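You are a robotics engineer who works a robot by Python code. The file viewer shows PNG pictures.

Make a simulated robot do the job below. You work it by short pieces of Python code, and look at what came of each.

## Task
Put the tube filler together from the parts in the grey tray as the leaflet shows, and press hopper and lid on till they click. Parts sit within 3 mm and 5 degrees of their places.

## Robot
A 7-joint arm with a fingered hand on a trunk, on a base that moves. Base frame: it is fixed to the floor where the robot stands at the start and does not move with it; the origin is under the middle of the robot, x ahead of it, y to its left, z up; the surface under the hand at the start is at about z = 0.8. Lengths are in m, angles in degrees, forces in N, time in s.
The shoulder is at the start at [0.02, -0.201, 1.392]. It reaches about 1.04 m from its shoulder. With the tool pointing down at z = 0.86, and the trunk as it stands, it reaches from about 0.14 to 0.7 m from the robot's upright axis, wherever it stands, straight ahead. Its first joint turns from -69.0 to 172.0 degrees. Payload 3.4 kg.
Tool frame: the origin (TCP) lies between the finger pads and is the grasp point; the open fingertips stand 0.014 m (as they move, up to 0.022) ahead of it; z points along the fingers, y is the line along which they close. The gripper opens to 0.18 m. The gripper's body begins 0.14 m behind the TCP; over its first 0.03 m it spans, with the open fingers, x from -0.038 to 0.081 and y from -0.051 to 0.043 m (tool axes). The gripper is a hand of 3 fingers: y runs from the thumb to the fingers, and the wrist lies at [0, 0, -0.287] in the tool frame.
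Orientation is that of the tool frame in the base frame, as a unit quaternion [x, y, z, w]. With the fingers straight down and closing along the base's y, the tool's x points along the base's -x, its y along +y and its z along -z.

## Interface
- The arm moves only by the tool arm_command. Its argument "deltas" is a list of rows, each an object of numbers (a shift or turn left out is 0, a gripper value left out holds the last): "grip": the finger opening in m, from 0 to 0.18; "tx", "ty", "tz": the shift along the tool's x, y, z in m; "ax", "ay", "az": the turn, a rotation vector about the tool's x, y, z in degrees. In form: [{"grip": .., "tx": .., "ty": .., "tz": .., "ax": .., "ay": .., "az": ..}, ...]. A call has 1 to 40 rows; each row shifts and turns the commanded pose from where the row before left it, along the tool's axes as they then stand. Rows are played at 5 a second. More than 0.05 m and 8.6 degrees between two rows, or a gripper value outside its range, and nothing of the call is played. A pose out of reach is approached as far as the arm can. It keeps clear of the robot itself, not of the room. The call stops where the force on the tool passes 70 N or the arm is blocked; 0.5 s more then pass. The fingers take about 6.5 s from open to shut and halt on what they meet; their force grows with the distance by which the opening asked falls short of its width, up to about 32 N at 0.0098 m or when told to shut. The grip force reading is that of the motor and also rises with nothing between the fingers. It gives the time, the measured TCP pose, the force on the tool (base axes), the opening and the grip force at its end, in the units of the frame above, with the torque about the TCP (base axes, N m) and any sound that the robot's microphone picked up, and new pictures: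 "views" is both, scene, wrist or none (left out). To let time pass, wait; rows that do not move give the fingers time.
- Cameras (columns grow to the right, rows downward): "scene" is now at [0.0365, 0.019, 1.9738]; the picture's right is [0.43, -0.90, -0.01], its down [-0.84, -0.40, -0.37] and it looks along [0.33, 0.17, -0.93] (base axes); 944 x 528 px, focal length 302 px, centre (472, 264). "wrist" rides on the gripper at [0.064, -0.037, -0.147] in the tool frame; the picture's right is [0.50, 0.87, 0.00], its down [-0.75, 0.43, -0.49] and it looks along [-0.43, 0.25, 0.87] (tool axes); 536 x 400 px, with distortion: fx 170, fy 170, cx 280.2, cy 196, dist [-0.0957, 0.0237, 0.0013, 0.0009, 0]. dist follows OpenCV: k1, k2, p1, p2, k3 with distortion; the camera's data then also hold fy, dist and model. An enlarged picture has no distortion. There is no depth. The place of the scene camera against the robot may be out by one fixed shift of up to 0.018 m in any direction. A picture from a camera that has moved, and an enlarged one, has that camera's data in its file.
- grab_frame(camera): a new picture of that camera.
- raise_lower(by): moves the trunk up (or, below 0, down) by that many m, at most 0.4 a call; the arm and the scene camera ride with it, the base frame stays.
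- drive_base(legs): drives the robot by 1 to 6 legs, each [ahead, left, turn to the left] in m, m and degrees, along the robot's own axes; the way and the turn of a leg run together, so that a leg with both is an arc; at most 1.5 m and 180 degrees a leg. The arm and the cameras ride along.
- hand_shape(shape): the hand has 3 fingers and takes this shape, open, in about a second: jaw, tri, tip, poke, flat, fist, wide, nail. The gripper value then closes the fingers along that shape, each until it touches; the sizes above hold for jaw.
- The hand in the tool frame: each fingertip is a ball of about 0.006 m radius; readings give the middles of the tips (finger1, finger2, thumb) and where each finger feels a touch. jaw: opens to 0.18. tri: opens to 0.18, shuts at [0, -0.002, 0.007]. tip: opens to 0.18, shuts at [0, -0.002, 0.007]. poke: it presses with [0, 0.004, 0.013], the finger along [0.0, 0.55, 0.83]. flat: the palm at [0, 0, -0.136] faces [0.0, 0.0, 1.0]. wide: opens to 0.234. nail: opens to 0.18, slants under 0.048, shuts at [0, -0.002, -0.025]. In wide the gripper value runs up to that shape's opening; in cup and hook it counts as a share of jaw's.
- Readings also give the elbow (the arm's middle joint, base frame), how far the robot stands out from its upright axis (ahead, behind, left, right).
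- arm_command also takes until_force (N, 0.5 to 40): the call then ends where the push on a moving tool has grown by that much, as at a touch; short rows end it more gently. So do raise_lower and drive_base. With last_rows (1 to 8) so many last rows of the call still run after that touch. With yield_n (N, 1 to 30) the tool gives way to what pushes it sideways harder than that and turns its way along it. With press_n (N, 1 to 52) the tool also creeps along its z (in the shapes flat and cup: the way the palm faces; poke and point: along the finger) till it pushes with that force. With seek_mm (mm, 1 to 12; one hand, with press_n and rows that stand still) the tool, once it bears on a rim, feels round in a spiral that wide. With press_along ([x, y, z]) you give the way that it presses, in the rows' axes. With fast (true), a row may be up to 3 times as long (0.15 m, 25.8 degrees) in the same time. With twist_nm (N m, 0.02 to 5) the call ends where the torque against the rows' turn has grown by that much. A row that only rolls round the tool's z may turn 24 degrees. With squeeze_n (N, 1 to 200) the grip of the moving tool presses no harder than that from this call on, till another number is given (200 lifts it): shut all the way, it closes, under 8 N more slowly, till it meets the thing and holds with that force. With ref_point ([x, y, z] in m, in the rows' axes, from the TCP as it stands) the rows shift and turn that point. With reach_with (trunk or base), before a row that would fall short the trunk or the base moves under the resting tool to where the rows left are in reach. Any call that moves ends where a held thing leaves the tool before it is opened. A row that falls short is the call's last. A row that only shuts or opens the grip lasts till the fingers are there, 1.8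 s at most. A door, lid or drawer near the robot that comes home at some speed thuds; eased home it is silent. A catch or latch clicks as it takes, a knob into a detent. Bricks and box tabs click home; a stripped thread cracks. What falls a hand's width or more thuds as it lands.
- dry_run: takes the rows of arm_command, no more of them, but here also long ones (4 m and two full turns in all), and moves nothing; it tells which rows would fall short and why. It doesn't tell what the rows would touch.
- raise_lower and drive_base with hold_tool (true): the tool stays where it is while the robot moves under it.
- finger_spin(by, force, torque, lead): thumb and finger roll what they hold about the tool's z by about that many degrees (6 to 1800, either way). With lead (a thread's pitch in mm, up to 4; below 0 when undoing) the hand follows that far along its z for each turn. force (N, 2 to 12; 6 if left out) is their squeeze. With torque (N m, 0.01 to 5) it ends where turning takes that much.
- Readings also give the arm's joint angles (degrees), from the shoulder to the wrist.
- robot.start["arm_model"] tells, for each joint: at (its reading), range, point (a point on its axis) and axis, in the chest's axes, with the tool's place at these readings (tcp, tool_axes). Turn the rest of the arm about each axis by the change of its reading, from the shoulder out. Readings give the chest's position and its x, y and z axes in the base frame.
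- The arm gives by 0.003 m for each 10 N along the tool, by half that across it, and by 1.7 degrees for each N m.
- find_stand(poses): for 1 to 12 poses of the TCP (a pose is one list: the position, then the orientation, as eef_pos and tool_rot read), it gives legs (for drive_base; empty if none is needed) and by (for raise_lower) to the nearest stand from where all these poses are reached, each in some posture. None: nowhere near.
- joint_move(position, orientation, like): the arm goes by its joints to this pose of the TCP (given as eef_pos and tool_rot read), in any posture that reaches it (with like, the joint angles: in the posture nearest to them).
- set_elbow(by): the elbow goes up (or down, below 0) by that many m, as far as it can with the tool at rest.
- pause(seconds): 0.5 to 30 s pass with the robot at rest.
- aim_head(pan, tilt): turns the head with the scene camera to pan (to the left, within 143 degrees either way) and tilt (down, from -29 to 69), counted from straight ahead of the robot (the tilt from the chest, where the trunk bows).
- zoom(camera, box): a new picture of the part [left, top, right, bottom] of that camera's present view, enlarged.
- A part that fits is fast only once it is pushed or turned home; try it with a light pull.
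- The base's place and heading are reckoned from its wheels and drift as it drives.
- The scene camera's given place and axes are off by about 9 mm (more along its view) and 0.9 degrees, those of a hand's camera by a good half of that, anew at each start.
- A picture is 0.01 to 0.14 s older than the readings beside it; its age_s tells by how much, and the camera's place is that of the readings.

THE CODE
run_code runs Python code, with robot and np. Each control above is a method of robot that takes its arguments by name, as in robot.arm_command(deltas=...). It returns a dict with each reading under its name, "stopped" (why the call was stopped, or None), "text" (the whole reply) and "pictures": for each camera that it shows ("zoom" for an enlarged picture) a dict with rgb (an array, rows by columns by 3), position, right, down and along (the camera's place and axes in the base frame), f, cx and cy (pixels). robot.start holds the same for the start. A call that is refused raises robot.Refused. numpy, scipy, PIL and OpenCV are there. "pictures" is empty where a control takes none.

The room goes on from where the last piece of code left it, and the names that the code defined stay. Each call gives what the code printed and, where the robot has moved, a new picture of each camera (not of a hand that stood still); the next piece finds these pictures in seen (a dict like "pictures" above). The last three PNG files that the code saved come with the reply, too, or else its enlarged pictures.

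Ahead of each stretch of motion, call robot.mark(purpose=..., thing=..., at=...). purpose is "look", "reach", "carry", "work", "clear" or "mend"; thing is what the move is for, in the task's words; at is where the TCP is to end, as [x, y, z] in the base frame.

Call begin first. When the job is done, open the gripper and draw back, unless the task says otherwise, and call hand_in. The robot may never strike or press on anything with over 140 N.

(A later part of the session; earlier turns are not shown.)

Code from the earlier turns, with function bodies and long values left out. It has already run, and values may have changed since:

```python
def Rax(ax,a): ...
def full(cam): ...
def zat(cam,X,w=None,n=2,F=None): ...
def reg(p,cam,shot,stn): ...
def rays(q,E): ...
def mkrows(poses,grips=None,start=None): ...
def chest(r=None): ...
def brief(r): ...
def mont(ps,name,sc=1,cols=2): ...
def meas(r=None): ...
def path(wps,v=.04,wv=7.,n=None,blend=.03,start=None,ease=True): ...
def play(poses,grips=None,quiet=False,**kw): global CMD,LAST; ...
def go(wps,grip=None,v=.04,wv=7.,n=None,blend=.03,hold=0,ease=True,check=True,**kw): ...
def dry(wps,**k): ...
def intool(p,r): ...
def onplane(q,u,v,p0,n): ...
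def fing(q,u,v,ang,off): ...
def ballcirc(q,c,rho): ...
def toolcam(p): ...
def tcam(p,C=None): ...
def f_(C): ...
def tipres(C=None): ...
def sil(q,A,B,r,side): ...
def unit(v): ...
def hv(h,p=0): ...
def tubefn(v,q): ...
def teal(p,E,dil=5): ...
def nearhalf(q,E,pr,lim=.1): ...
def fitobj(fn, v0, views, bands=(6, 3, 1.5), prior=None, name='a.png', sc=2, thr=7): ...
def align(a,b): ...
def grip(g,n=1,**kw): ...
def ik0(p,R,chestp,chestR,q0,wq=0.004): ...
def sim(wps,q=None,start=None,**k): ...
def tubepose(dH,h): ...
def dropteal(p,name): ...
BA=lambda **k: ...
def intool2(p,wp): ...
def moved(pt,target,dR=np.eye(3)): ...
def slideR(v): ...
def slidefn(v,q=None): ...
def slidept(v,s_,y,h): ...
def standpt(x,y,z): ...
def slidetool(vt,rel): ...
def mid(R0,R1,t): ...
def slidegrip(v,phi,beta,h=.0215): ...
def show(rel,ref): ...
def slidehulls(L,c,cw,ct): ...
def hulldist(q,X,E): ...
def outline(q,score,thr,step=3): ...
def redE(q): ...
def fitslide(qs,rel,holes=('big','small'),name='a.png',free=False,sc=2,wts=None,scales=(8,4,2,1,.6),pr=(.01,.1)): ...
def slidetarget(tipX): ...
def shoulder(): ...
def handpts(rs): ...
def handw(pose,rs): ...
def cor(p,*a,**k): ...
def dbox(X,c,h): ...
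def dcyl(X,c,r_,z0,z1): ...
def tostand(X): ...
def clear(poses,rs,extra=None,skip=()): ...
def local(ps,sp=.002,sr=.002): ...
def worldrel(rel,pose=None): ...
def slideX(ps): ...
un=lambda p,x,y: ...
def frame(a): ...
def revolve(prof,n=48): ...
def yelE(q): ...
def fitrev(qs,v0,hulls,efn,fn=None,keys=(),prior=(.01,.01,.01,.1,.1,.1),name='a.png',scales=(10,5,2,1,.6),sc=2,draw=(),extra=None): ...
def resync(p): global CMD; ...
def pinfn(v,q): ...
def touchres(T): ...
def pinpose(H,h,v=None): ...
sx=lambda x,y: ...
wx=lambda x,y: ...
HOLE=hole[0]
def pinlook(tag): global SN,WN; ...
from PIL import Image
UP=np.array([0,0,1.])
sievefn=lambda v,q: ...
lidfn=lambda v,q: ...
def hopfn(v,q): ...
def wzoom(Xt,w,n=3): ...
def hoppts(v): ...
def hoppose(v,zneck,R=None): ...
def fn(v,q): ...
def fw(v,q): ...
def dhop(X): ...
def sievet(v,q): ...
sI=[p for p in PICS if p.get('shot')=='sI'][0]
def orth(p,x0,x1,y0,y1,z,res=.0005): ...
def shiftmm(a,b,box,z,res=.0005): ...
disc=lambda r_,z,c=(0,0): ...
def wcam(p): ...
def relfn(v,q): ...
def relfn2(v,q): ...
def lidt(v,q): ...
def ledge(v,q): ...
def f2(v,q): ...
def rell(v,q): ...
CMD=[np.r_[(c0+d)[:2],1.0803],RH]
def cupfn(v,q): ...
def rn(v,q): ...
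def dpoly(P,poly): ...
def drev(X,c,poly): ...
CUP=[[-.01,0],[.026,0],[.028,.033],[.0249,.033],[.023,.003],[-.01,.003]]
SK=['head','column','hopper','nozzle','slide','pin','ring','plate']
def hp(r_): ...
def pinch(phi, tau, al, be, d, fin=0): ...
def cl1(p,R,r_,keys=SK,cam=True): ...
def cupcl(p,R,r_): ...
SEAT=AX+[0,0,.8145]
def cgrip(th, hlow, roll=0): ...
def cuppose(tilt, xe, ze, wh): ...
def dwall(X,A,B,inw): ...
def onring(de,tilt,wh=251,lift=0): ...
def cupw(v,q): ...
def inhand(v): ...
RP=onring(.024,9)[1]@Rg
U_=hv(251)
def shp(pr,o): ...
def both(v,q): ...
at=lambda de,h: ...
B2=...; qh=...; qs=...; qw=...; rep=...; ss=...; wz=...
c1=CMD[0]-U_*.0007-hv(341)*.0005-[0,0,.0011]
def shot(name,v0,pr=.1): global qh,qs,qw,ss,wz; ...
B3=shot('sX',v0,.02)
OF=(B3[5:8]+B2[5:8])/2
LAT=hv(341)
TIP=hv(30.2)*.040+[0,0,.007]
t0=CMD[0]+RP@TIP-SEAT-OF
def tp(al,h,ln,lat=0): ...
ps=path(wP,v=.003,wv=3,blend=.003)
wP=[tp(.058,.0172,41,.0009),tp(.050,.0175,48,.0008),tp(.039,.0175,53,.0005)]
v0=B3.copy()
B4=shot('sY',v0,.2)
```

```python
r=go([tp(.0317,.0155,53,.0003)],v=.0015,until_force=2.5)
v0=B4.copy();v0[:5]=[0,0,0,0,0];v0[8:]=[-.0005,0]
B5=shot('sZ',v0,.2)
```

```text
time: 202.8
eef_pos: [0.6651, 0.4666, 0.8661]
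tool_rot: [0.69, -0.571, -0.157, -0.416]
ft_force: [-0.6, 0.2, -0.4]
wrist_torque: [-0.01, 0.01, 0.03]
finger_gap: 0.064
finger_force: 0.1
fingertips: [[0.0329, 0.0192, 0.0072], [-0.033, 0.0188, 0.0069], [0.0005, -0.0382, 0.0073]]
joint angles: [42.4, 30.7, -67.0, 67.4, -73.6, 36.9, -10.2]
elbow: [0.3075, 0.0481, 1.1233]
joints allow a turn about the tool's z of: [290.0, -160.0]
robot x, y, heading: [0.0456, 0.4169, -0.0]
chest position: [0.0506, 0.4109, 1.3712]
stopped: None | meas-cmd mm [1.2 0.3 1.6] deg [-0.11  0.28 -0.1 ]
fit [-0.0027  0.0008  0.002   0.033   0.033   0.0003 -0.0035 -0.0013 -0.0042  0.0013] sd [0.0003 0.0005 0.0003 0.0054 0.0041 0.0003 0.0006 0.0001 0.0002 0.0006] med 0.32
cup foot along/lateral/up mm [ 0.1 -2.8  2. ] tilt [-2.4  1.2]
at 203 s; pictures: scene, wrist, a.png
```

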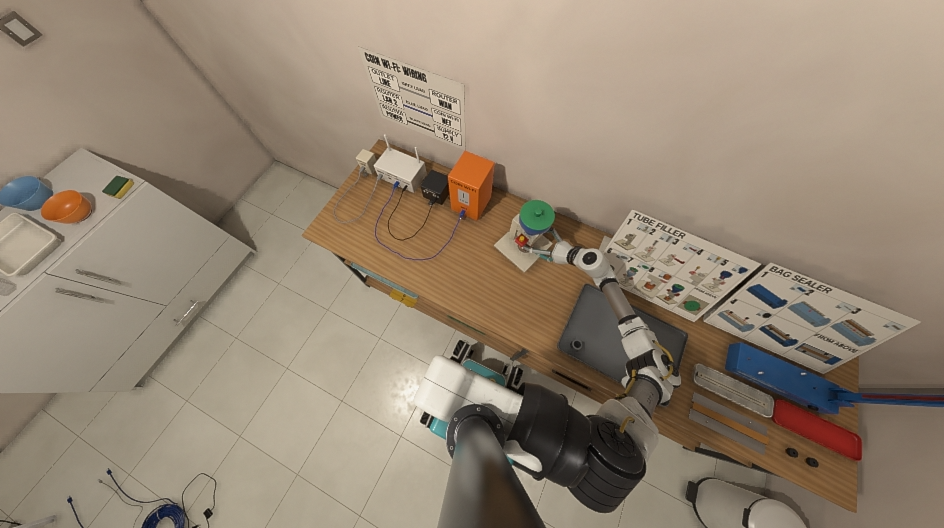

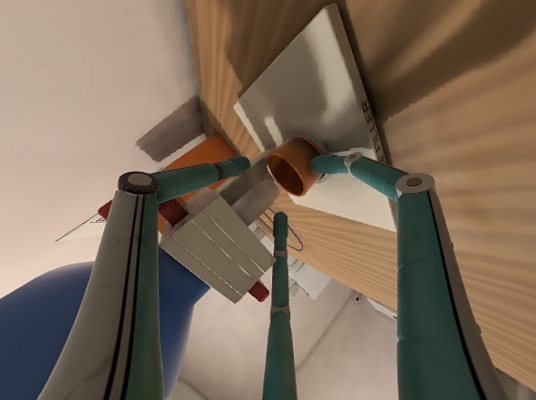

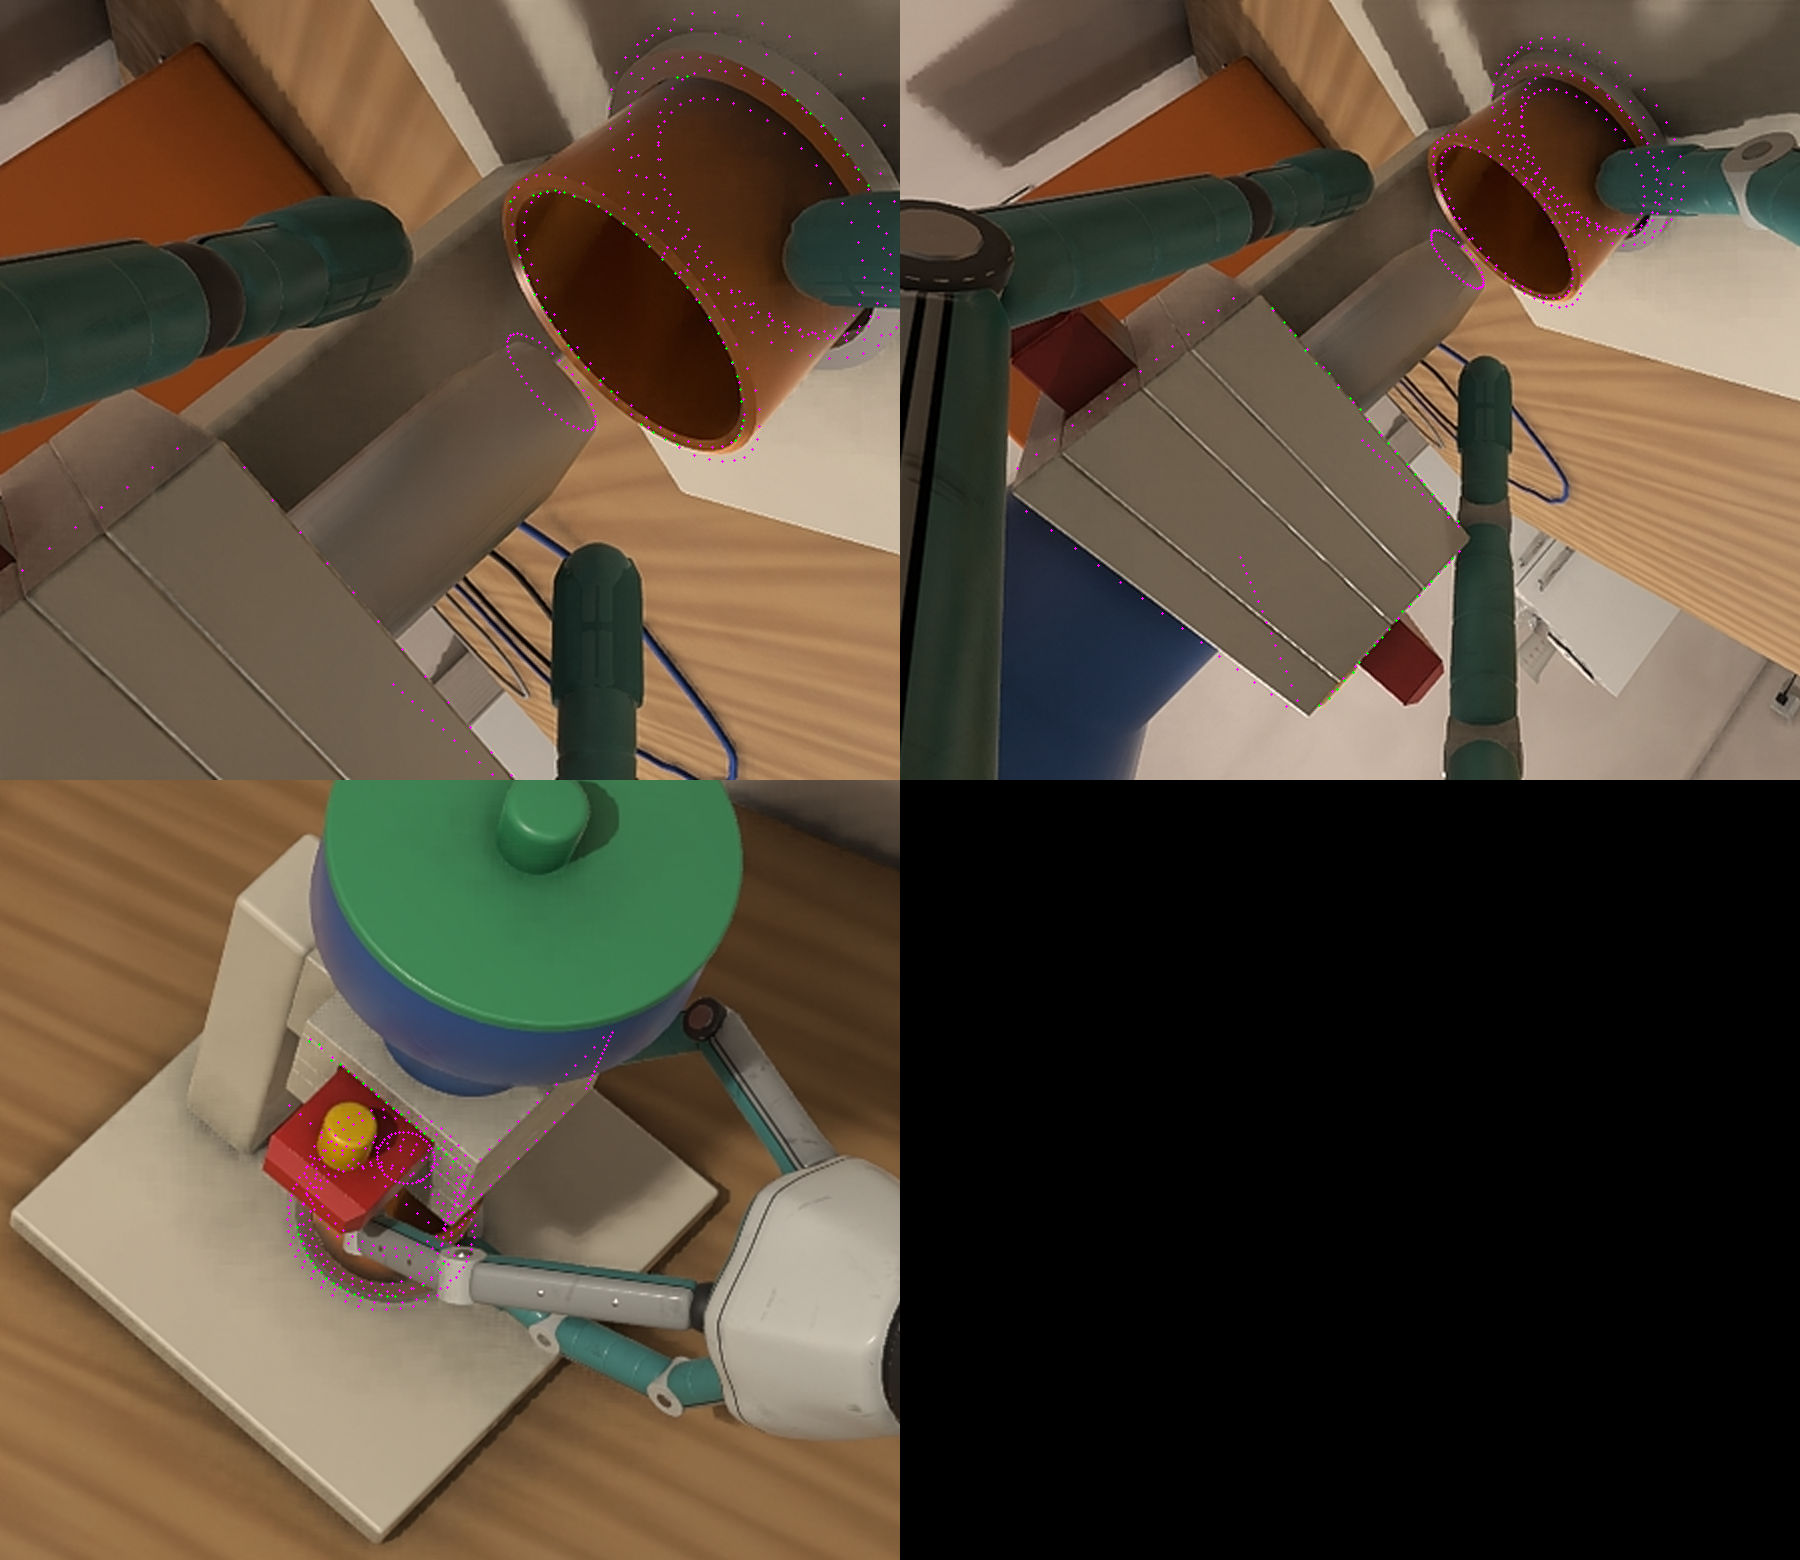

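```python
def seatfit(name='a.png',w=95):
    p=zat('wrist',SEAT+[0,0,.018],w,5);q=wcam(p)
    def f(v,q):
        o=np.array(v[5:8]);D=cupw([*(SEAT+o+v[:3]),v[3],v[4]],q);D.pop('b');D.pop('fl')
        D.update(ro=('c',SEAT+o+[0,0,v[8]],.0319,UP),rb=('c',SEAT+o,.0319,UP),ri=('c',SEAT+o+[0,0,v[8]],.0274,UP));return D
    v=fitobj(f,[0,0,0,0,0,*OF,.0053],[(q,['i','o>','ro<','rb<'])],prior=[.003]*3+[.1]*2+[.002]*3+[.001],bands=(6,3,1.5),thr=4,name=name);rep(v)
    Image.fromarray(np.clip((p['rgb']/255.)**.65*255,0,255).astype('uint8')).resize((1340,1000),Image.LANCZOS).save('b.png');return v
V6=seatfit()
```

```text
fit [ 0.0002  0.0005 -0.0004 -0.0047 -0.0052 -0.0013 -0.0005 -0.0007  0.005 ] sd [0.0002 0.0008 0.0004 0.005  0.0033 0.0001 0.0004 0.0003 0.0001] med 0.2
cup foot along/lateral/up mm [-0.5  0.1 -0.4] tilt [ 0.4 -0.2]
at 203 s; pictures: a.png, b.png
```

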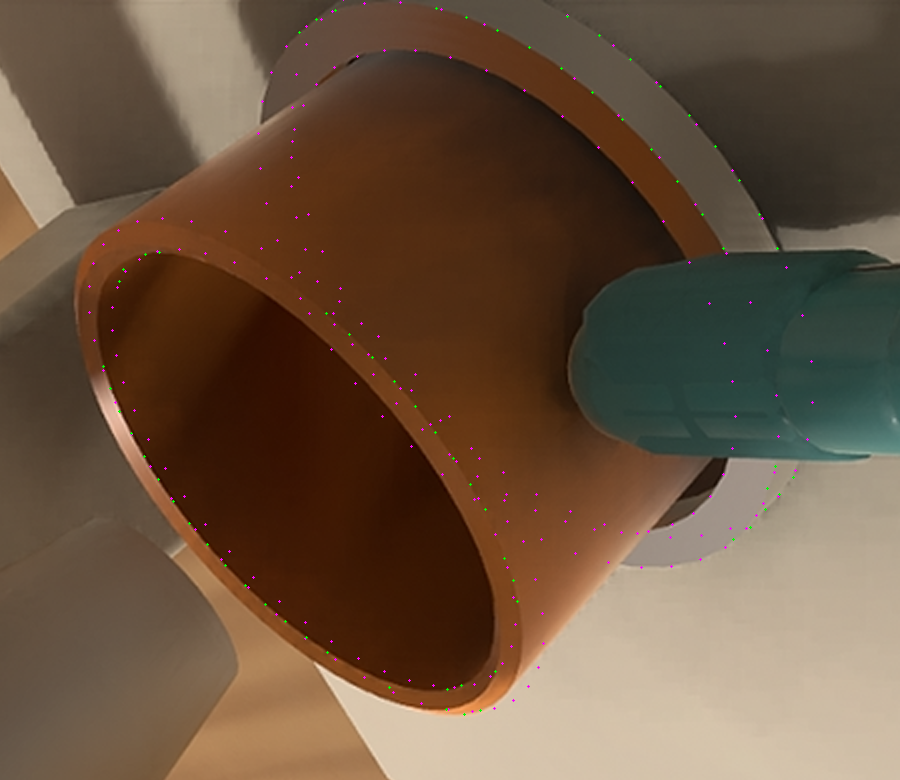

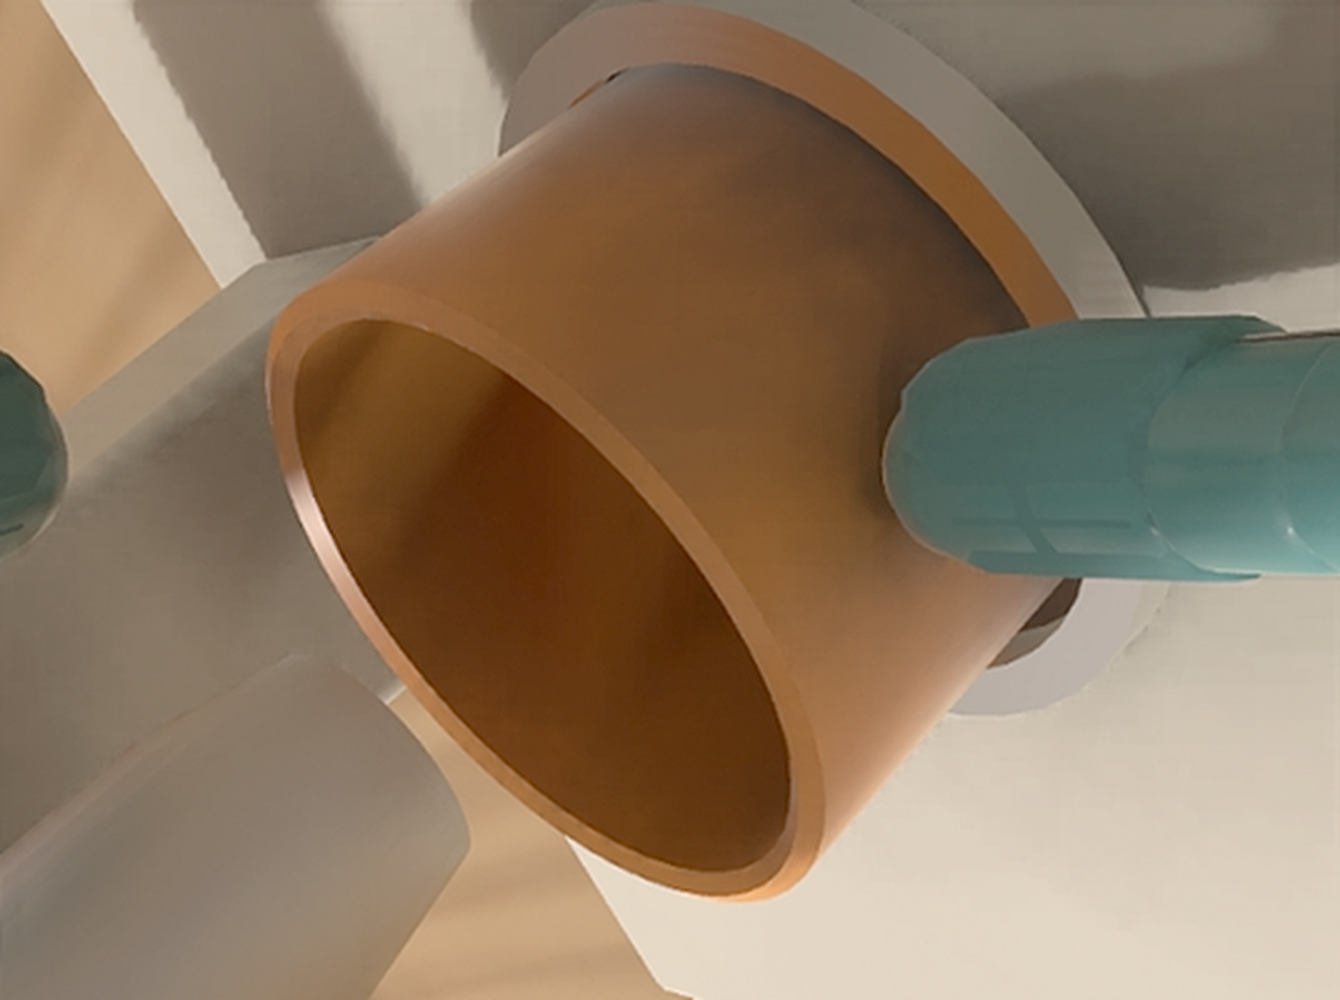

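```python
c0,R0=CMD
wB=[(c0+U_*.045,R0),(c0+U_*.12+[0,0,.06],R0)]
ps=path(wB,v=.02,blend=.015);cl=clear([(p-OF,R) for p,R in ps],.038,skip=('tray',))
if min(cl.values())>3:
    robot.mark(purpose='clear',thing='cup',at=wB[-1][0].tolist())
    r=go(wB,v=.02,blend=.015)
    F=full('wrist')
    wf=zat('wrist',[.669,.479,.935],270,4,F)
    SF=reg(zat('scene',[.669,.479,.93],None,6),'scene','sF2',2)
    Image.fromarray(wf['rgb']).resize((1340,1000),Image.LANCZOS).rotate(-135,expand=True).crop((230,100,1430,1560)).save('a.png');mont([SF],'b.png',2,1)
```

```text
clearance mm {'head': 7.6, 'column': 32.5, 'collar': 48.3, 'wall': 174.0, 'leaflet': 70.0, 'hopper': 43.7, 'table': 22.9, 'sealer': 493.8, 'slide': 15.0, 'pin': 14.7, 'nozzle': 15.7, 'ring': 4.8, 'plate': 8.4, 'floor': 17.8, 'holder': 333.9}
time: 205.5
eef_pos: [0.6251, 0.3518, 0.9248]
tool_rot: [0.69, -0.571, -0.157, -0.416]
ft_force: [-0.1, 0.8, -0.7]
wrist_torque: [-0.01, 0.01, -0.02]
finger_gap: 0.0636
finger_force: 0.0
fingertips: [[0.0329, 0.0192, 0.0072], [-0.033, 0.0188, 0.0069], [0.0005, -0.0382, 0.0073]]
joint angles: [39.2, 48.2, -62.0, 82.8, -69.3, 41.2, -10.1]
elbow: [0.2548, -0.0493, 1.1653]
joints allow a turn about the tool's z of: [280.0, -160.0]
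robot x, y, heading: [0.0456, 0.4169, -0.0]
chest position: [0.0494, 0.4108, 1.3728]
stopped: None | meas-cmd mm [ 0.3 -1.   0.3] deg [-0.11  0.28 -0.1 ]
at 206 s; pictures: scene, wrist, a.png, b.png
```

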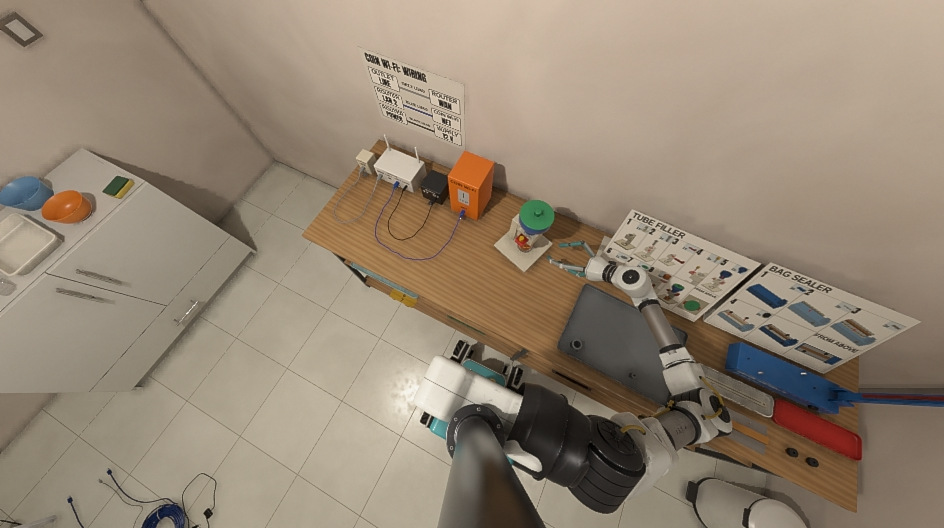

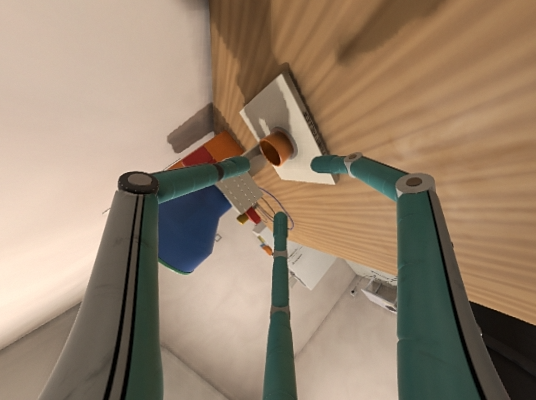

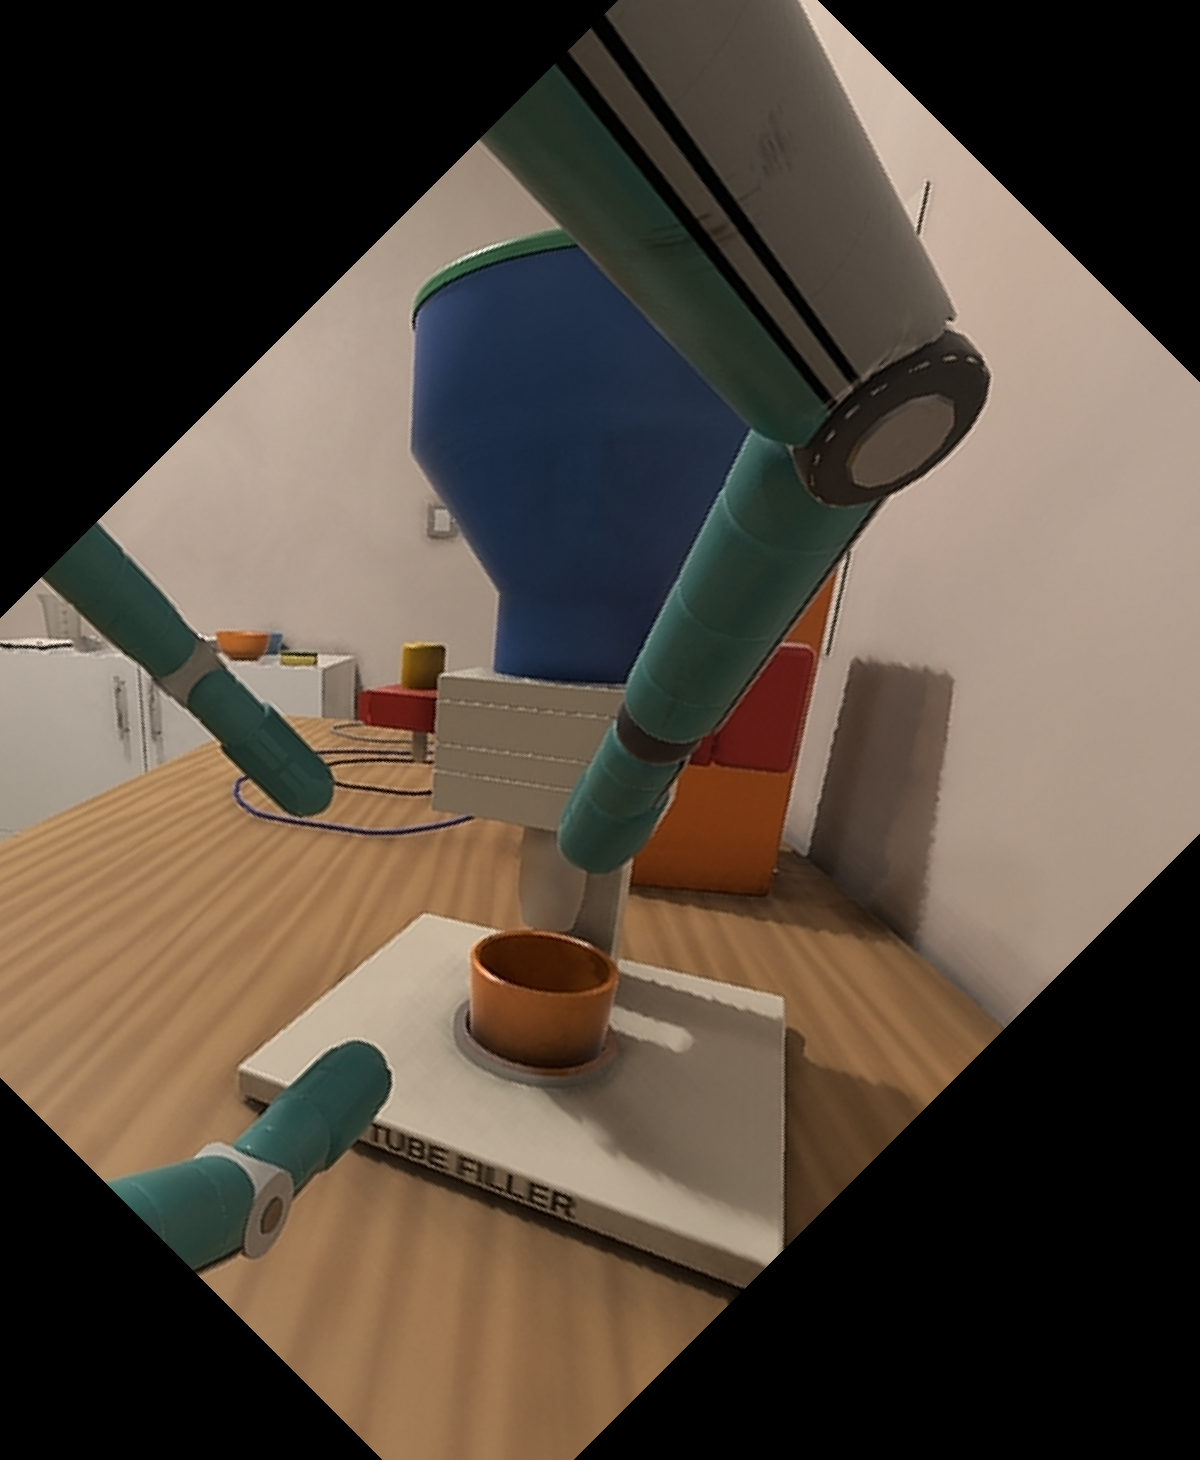

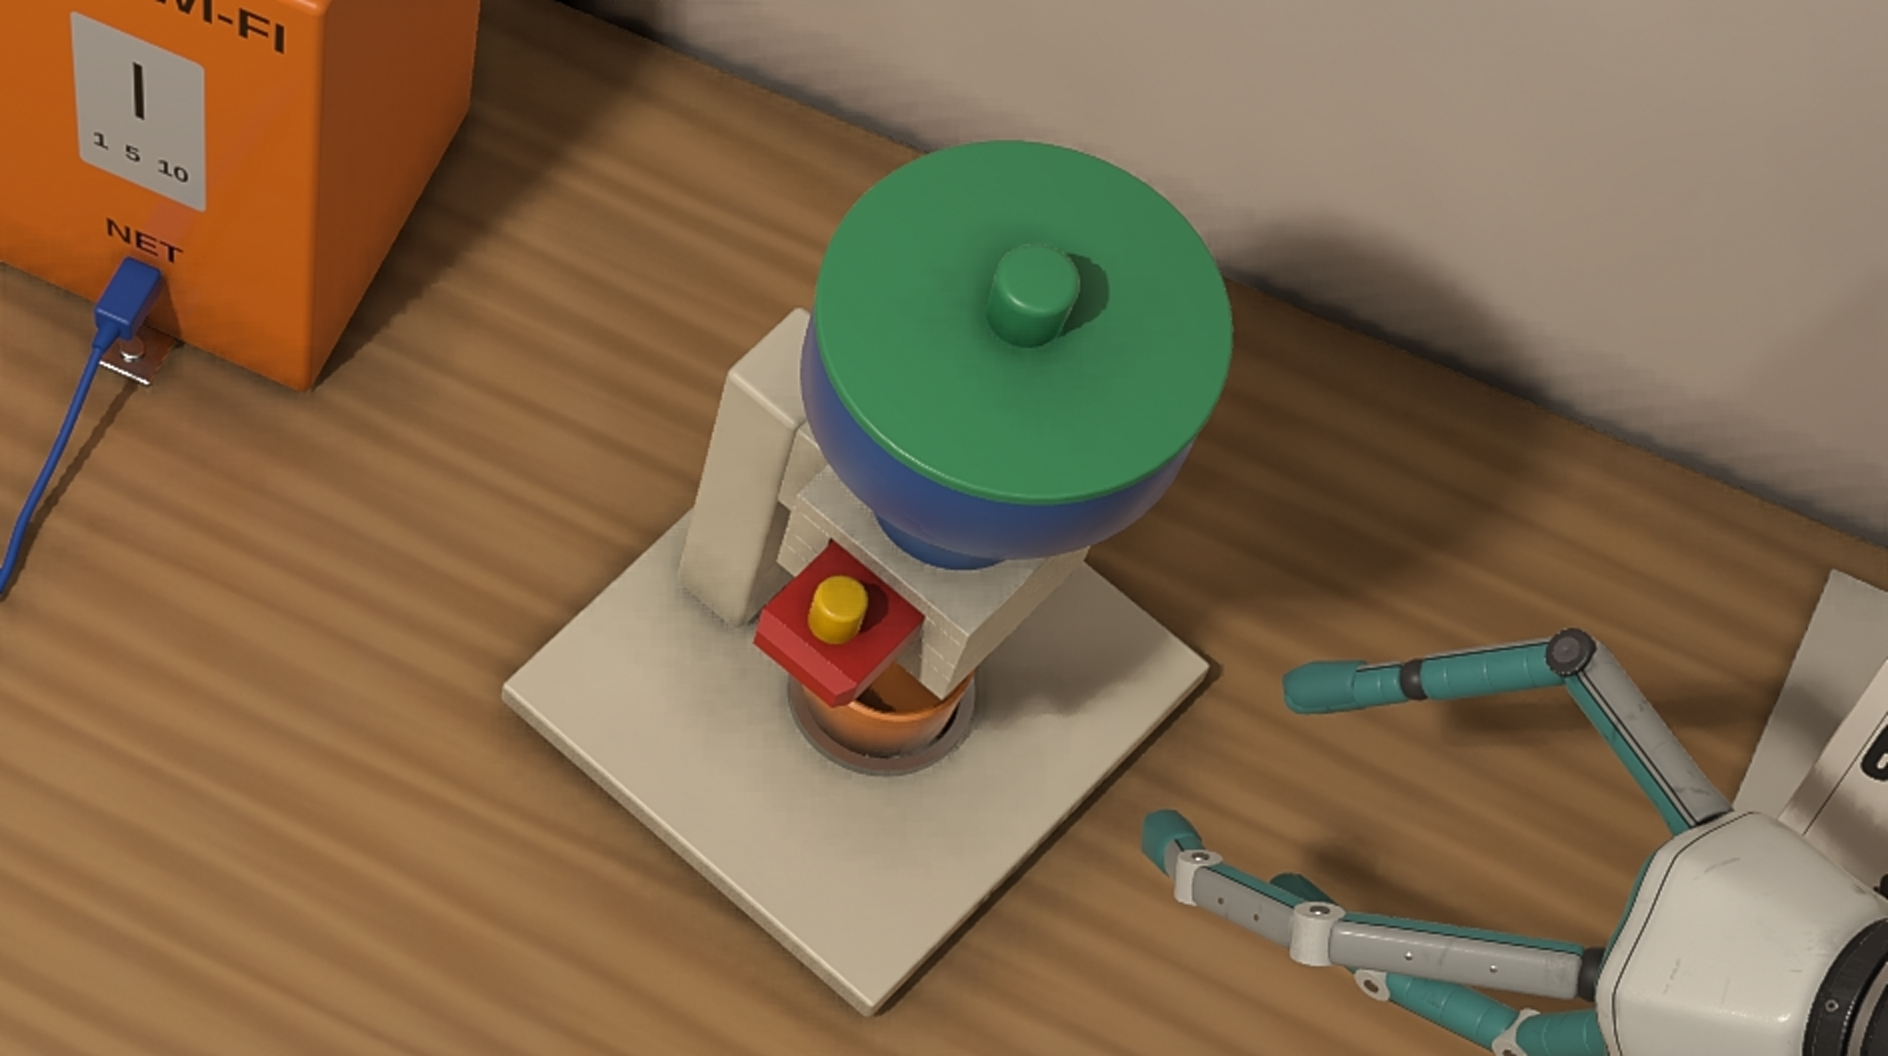

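```python
p=zat('wrist',SEAT+[0,0,.018],90,6);qw=wcam(p);qs=cor(SF);qs['id']='s'
def f(v,q):
    o=np.array(v[5:8]) if q['id']=='w' else np.r_[v[8:10],0];D=cupw([*(SEAT+o+v[:3]),v[3],v[4]],q);D.pop('b');D.pop('fl')
    D.update(ro=('c',SEAT+o+[0,0,.005],.0319,UP),rb=('c',SEAT+o,.0319,UP),ri=('c',SEAT+o+[0,0,.005],.0276,UP));return D
v=fitobj(f,[0,0.001,0,0,0,*OF,-.0004,0],[(qw,['i<','o>','ri<','rb<']),(qs,['i<','rb<'])],prior=[.003]*3+[.1]*2+[.002]*5,bands=(5,3,1.5),thr=4,sc=3);rep(v)
a=shiftmm(sI,SF,(.596,.628,.478,.52),.95,.0003);b=shiftmm(sI,SF,(.58,.66,.55,.63),.814);print('slide/pin vs plate shift since step 4, mm',a[1]-b[1],a[0],b[0])
pv=fitobj(lambda v,q:{'t':('c',np.r_[v[:2],HOLE[2]+.016],v[2],UP),'b':('c',np.r_[v[:2],HOLE[2]],v[2],UP)},[*HOLE[:2],.008],[(qs,['t>','b<'])],bands=(3,1.5),name='b.png',sc=5)
print('pin in stand frame mm',tostand(np.r_[pv[:2]-v[8:10],.95][None])*1000)
```

```text
fit [-0.0004  0.0012  0.0023 -0.0033 -0.0069 -0.0009 -0.0001 -0.0028 -0.0007 -0.0002] sd [0.0003 0.0005 0.0004 0.0063 0.0051 0.0002 0.0011 0.0008 0.0002 0.0002] med 0.25
cup foot along/lateral/up mm [-1.  -0.8  2.3] tilt [ 0.4 -0. ]
slide/pin vs plate shift since step 4, mm [-0.01  0.09] 0.938 0.999
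fit [0.6153 0.4972 0.0076] sd [0.0001 0.0001 0.0001] med 0.19
pin in stand frame mm [[-56.0707  -0.3859  -6.455 ]]
at 206 s; pictures: a.png, b.png
```

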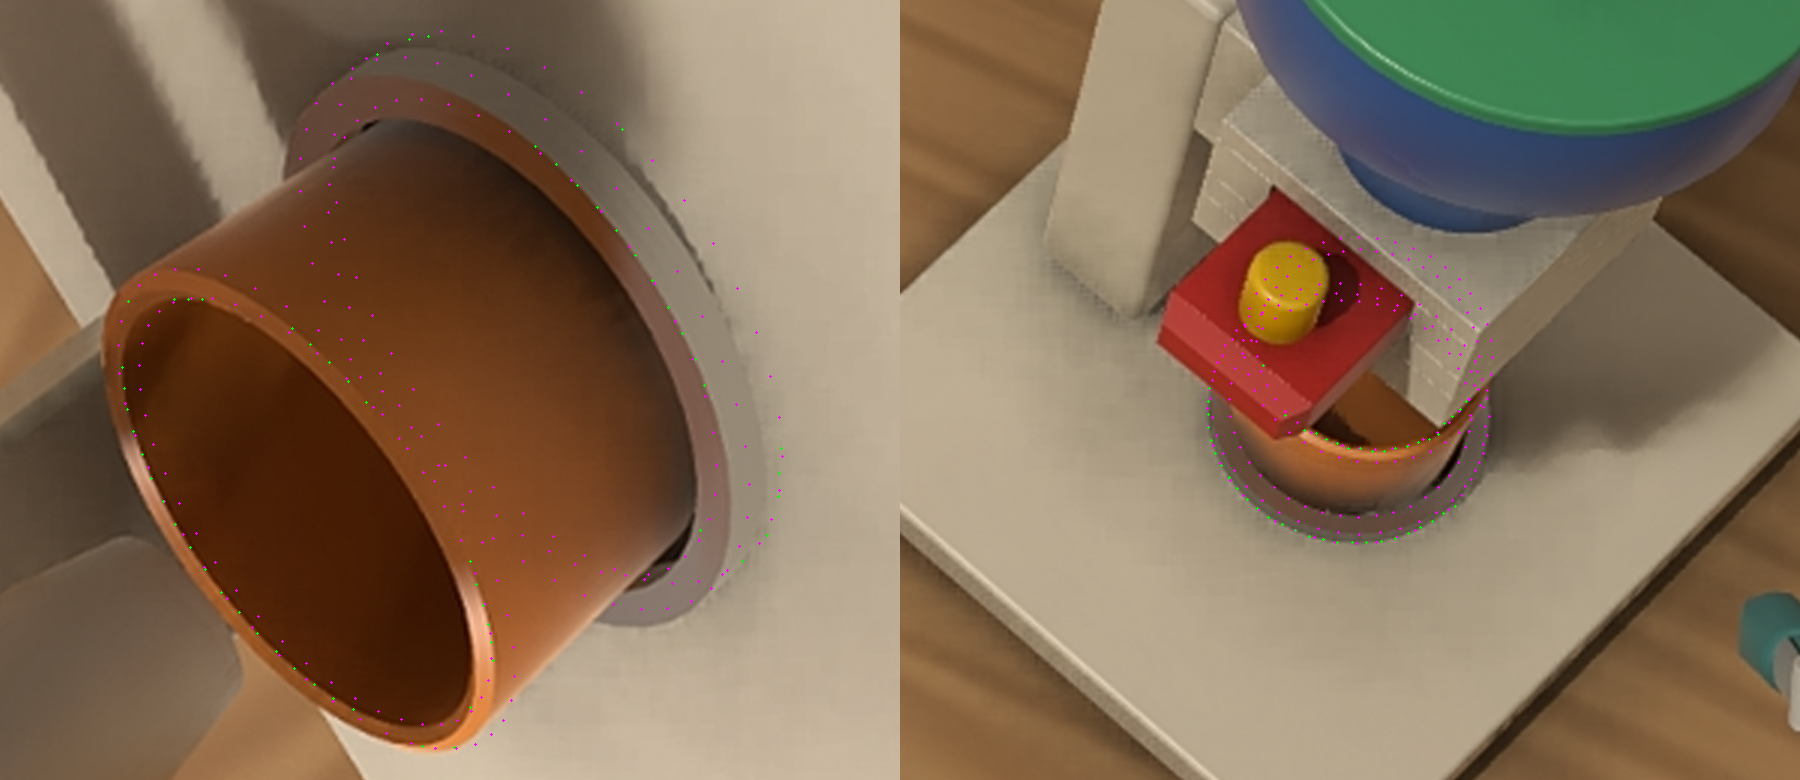

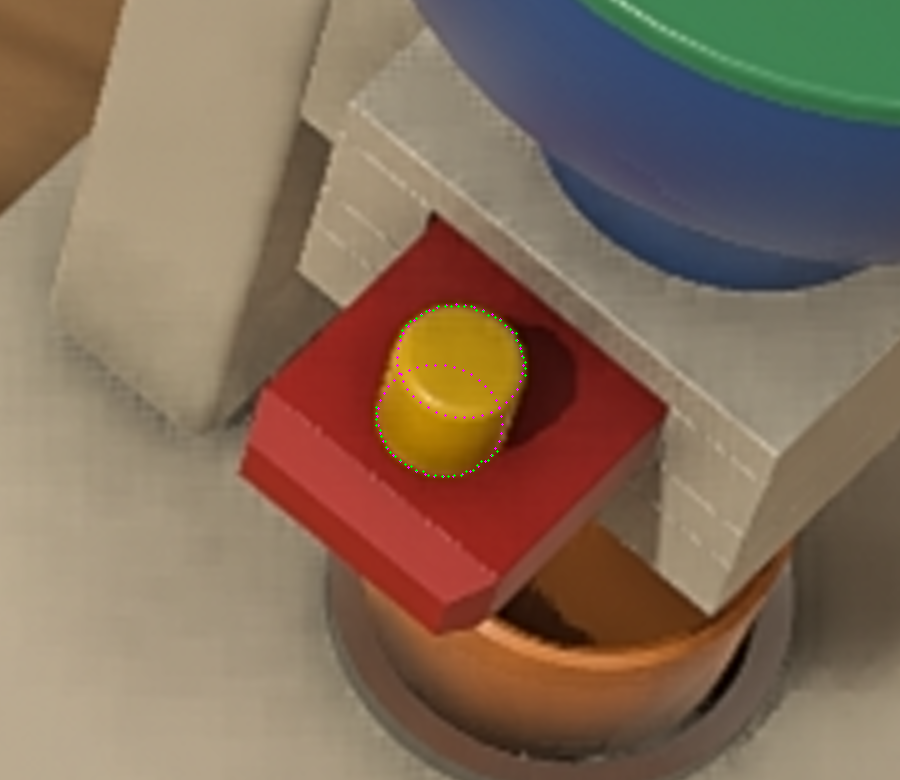

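```python
v=fitobj(f,[0,0.001,0,0,0,-.0009,-.0003,0,-.0007,-.0002],[(qw,['i<','o>','ri<','ro<','rb<']),(qs,['i<','rb<'])],prior=[.003]*3+[.1]*2+[.002]*5,bands=(3,2,1.5),thr=4,sc=3);rep(v)
```

```text
fit [ 0.0004  0.0013 -0.0009 -0.0014 -0.0065 -0.0012 -0.0005  0.0005 -0.0006 -0.0002] sd [0.0003 0.0005 0.0003 0.0074 0.0044 0.0001 0.0007 0.0005 0.0002 0.0002] med 0.23
cup foot along/lateral/up mm [-1.4 -0.1 -0.9] tilt [0.4 0. ]
at 206 s; pictures: a.png
```

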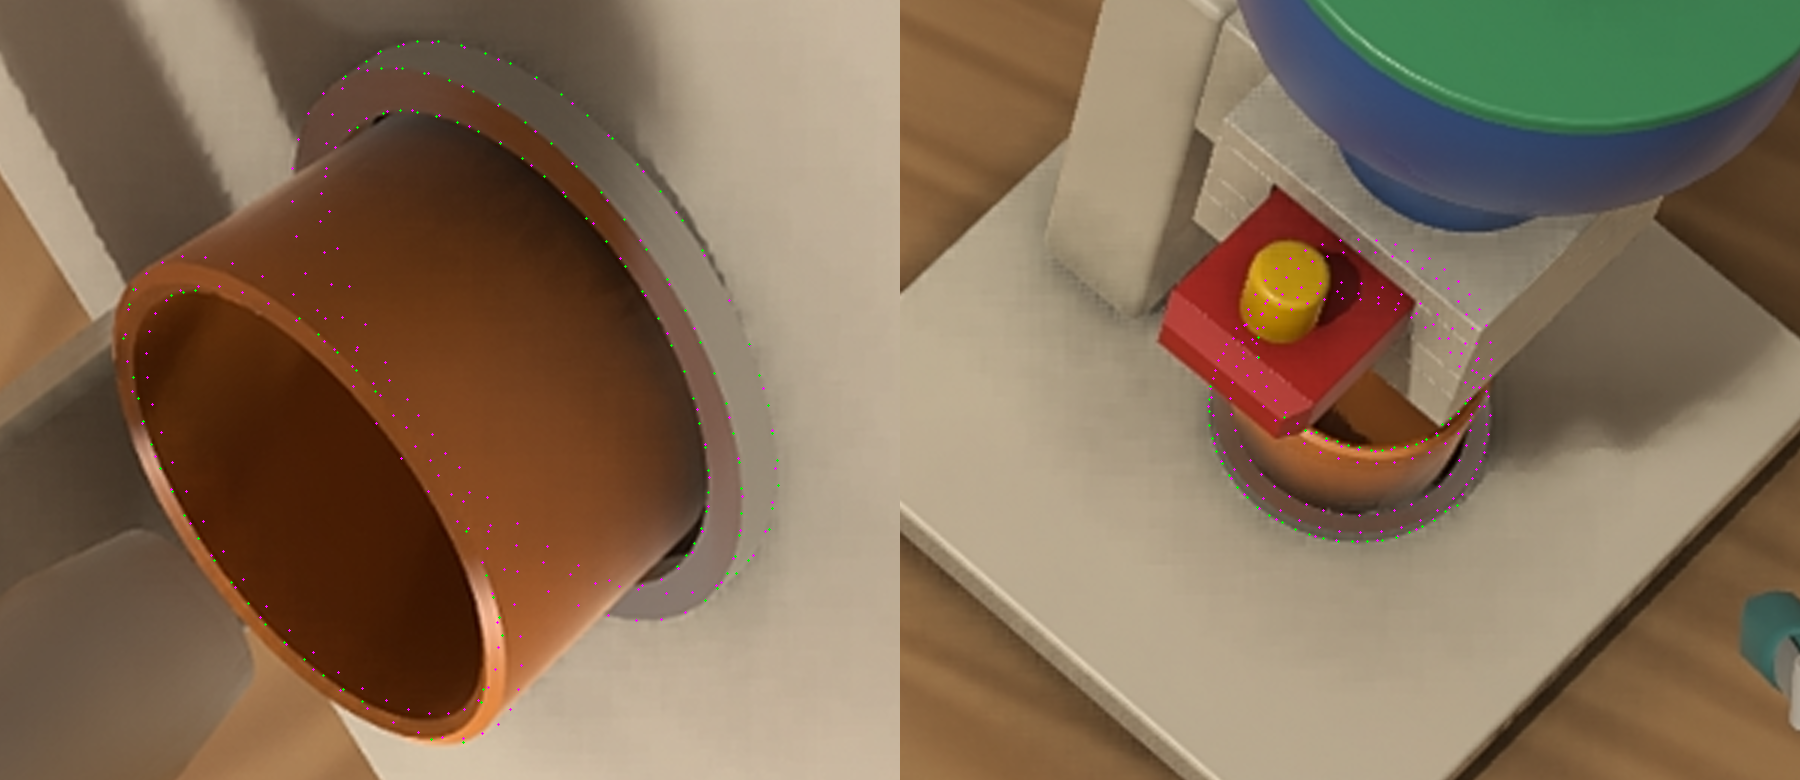

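Request:
hand_in()

```text
Handed in.
```

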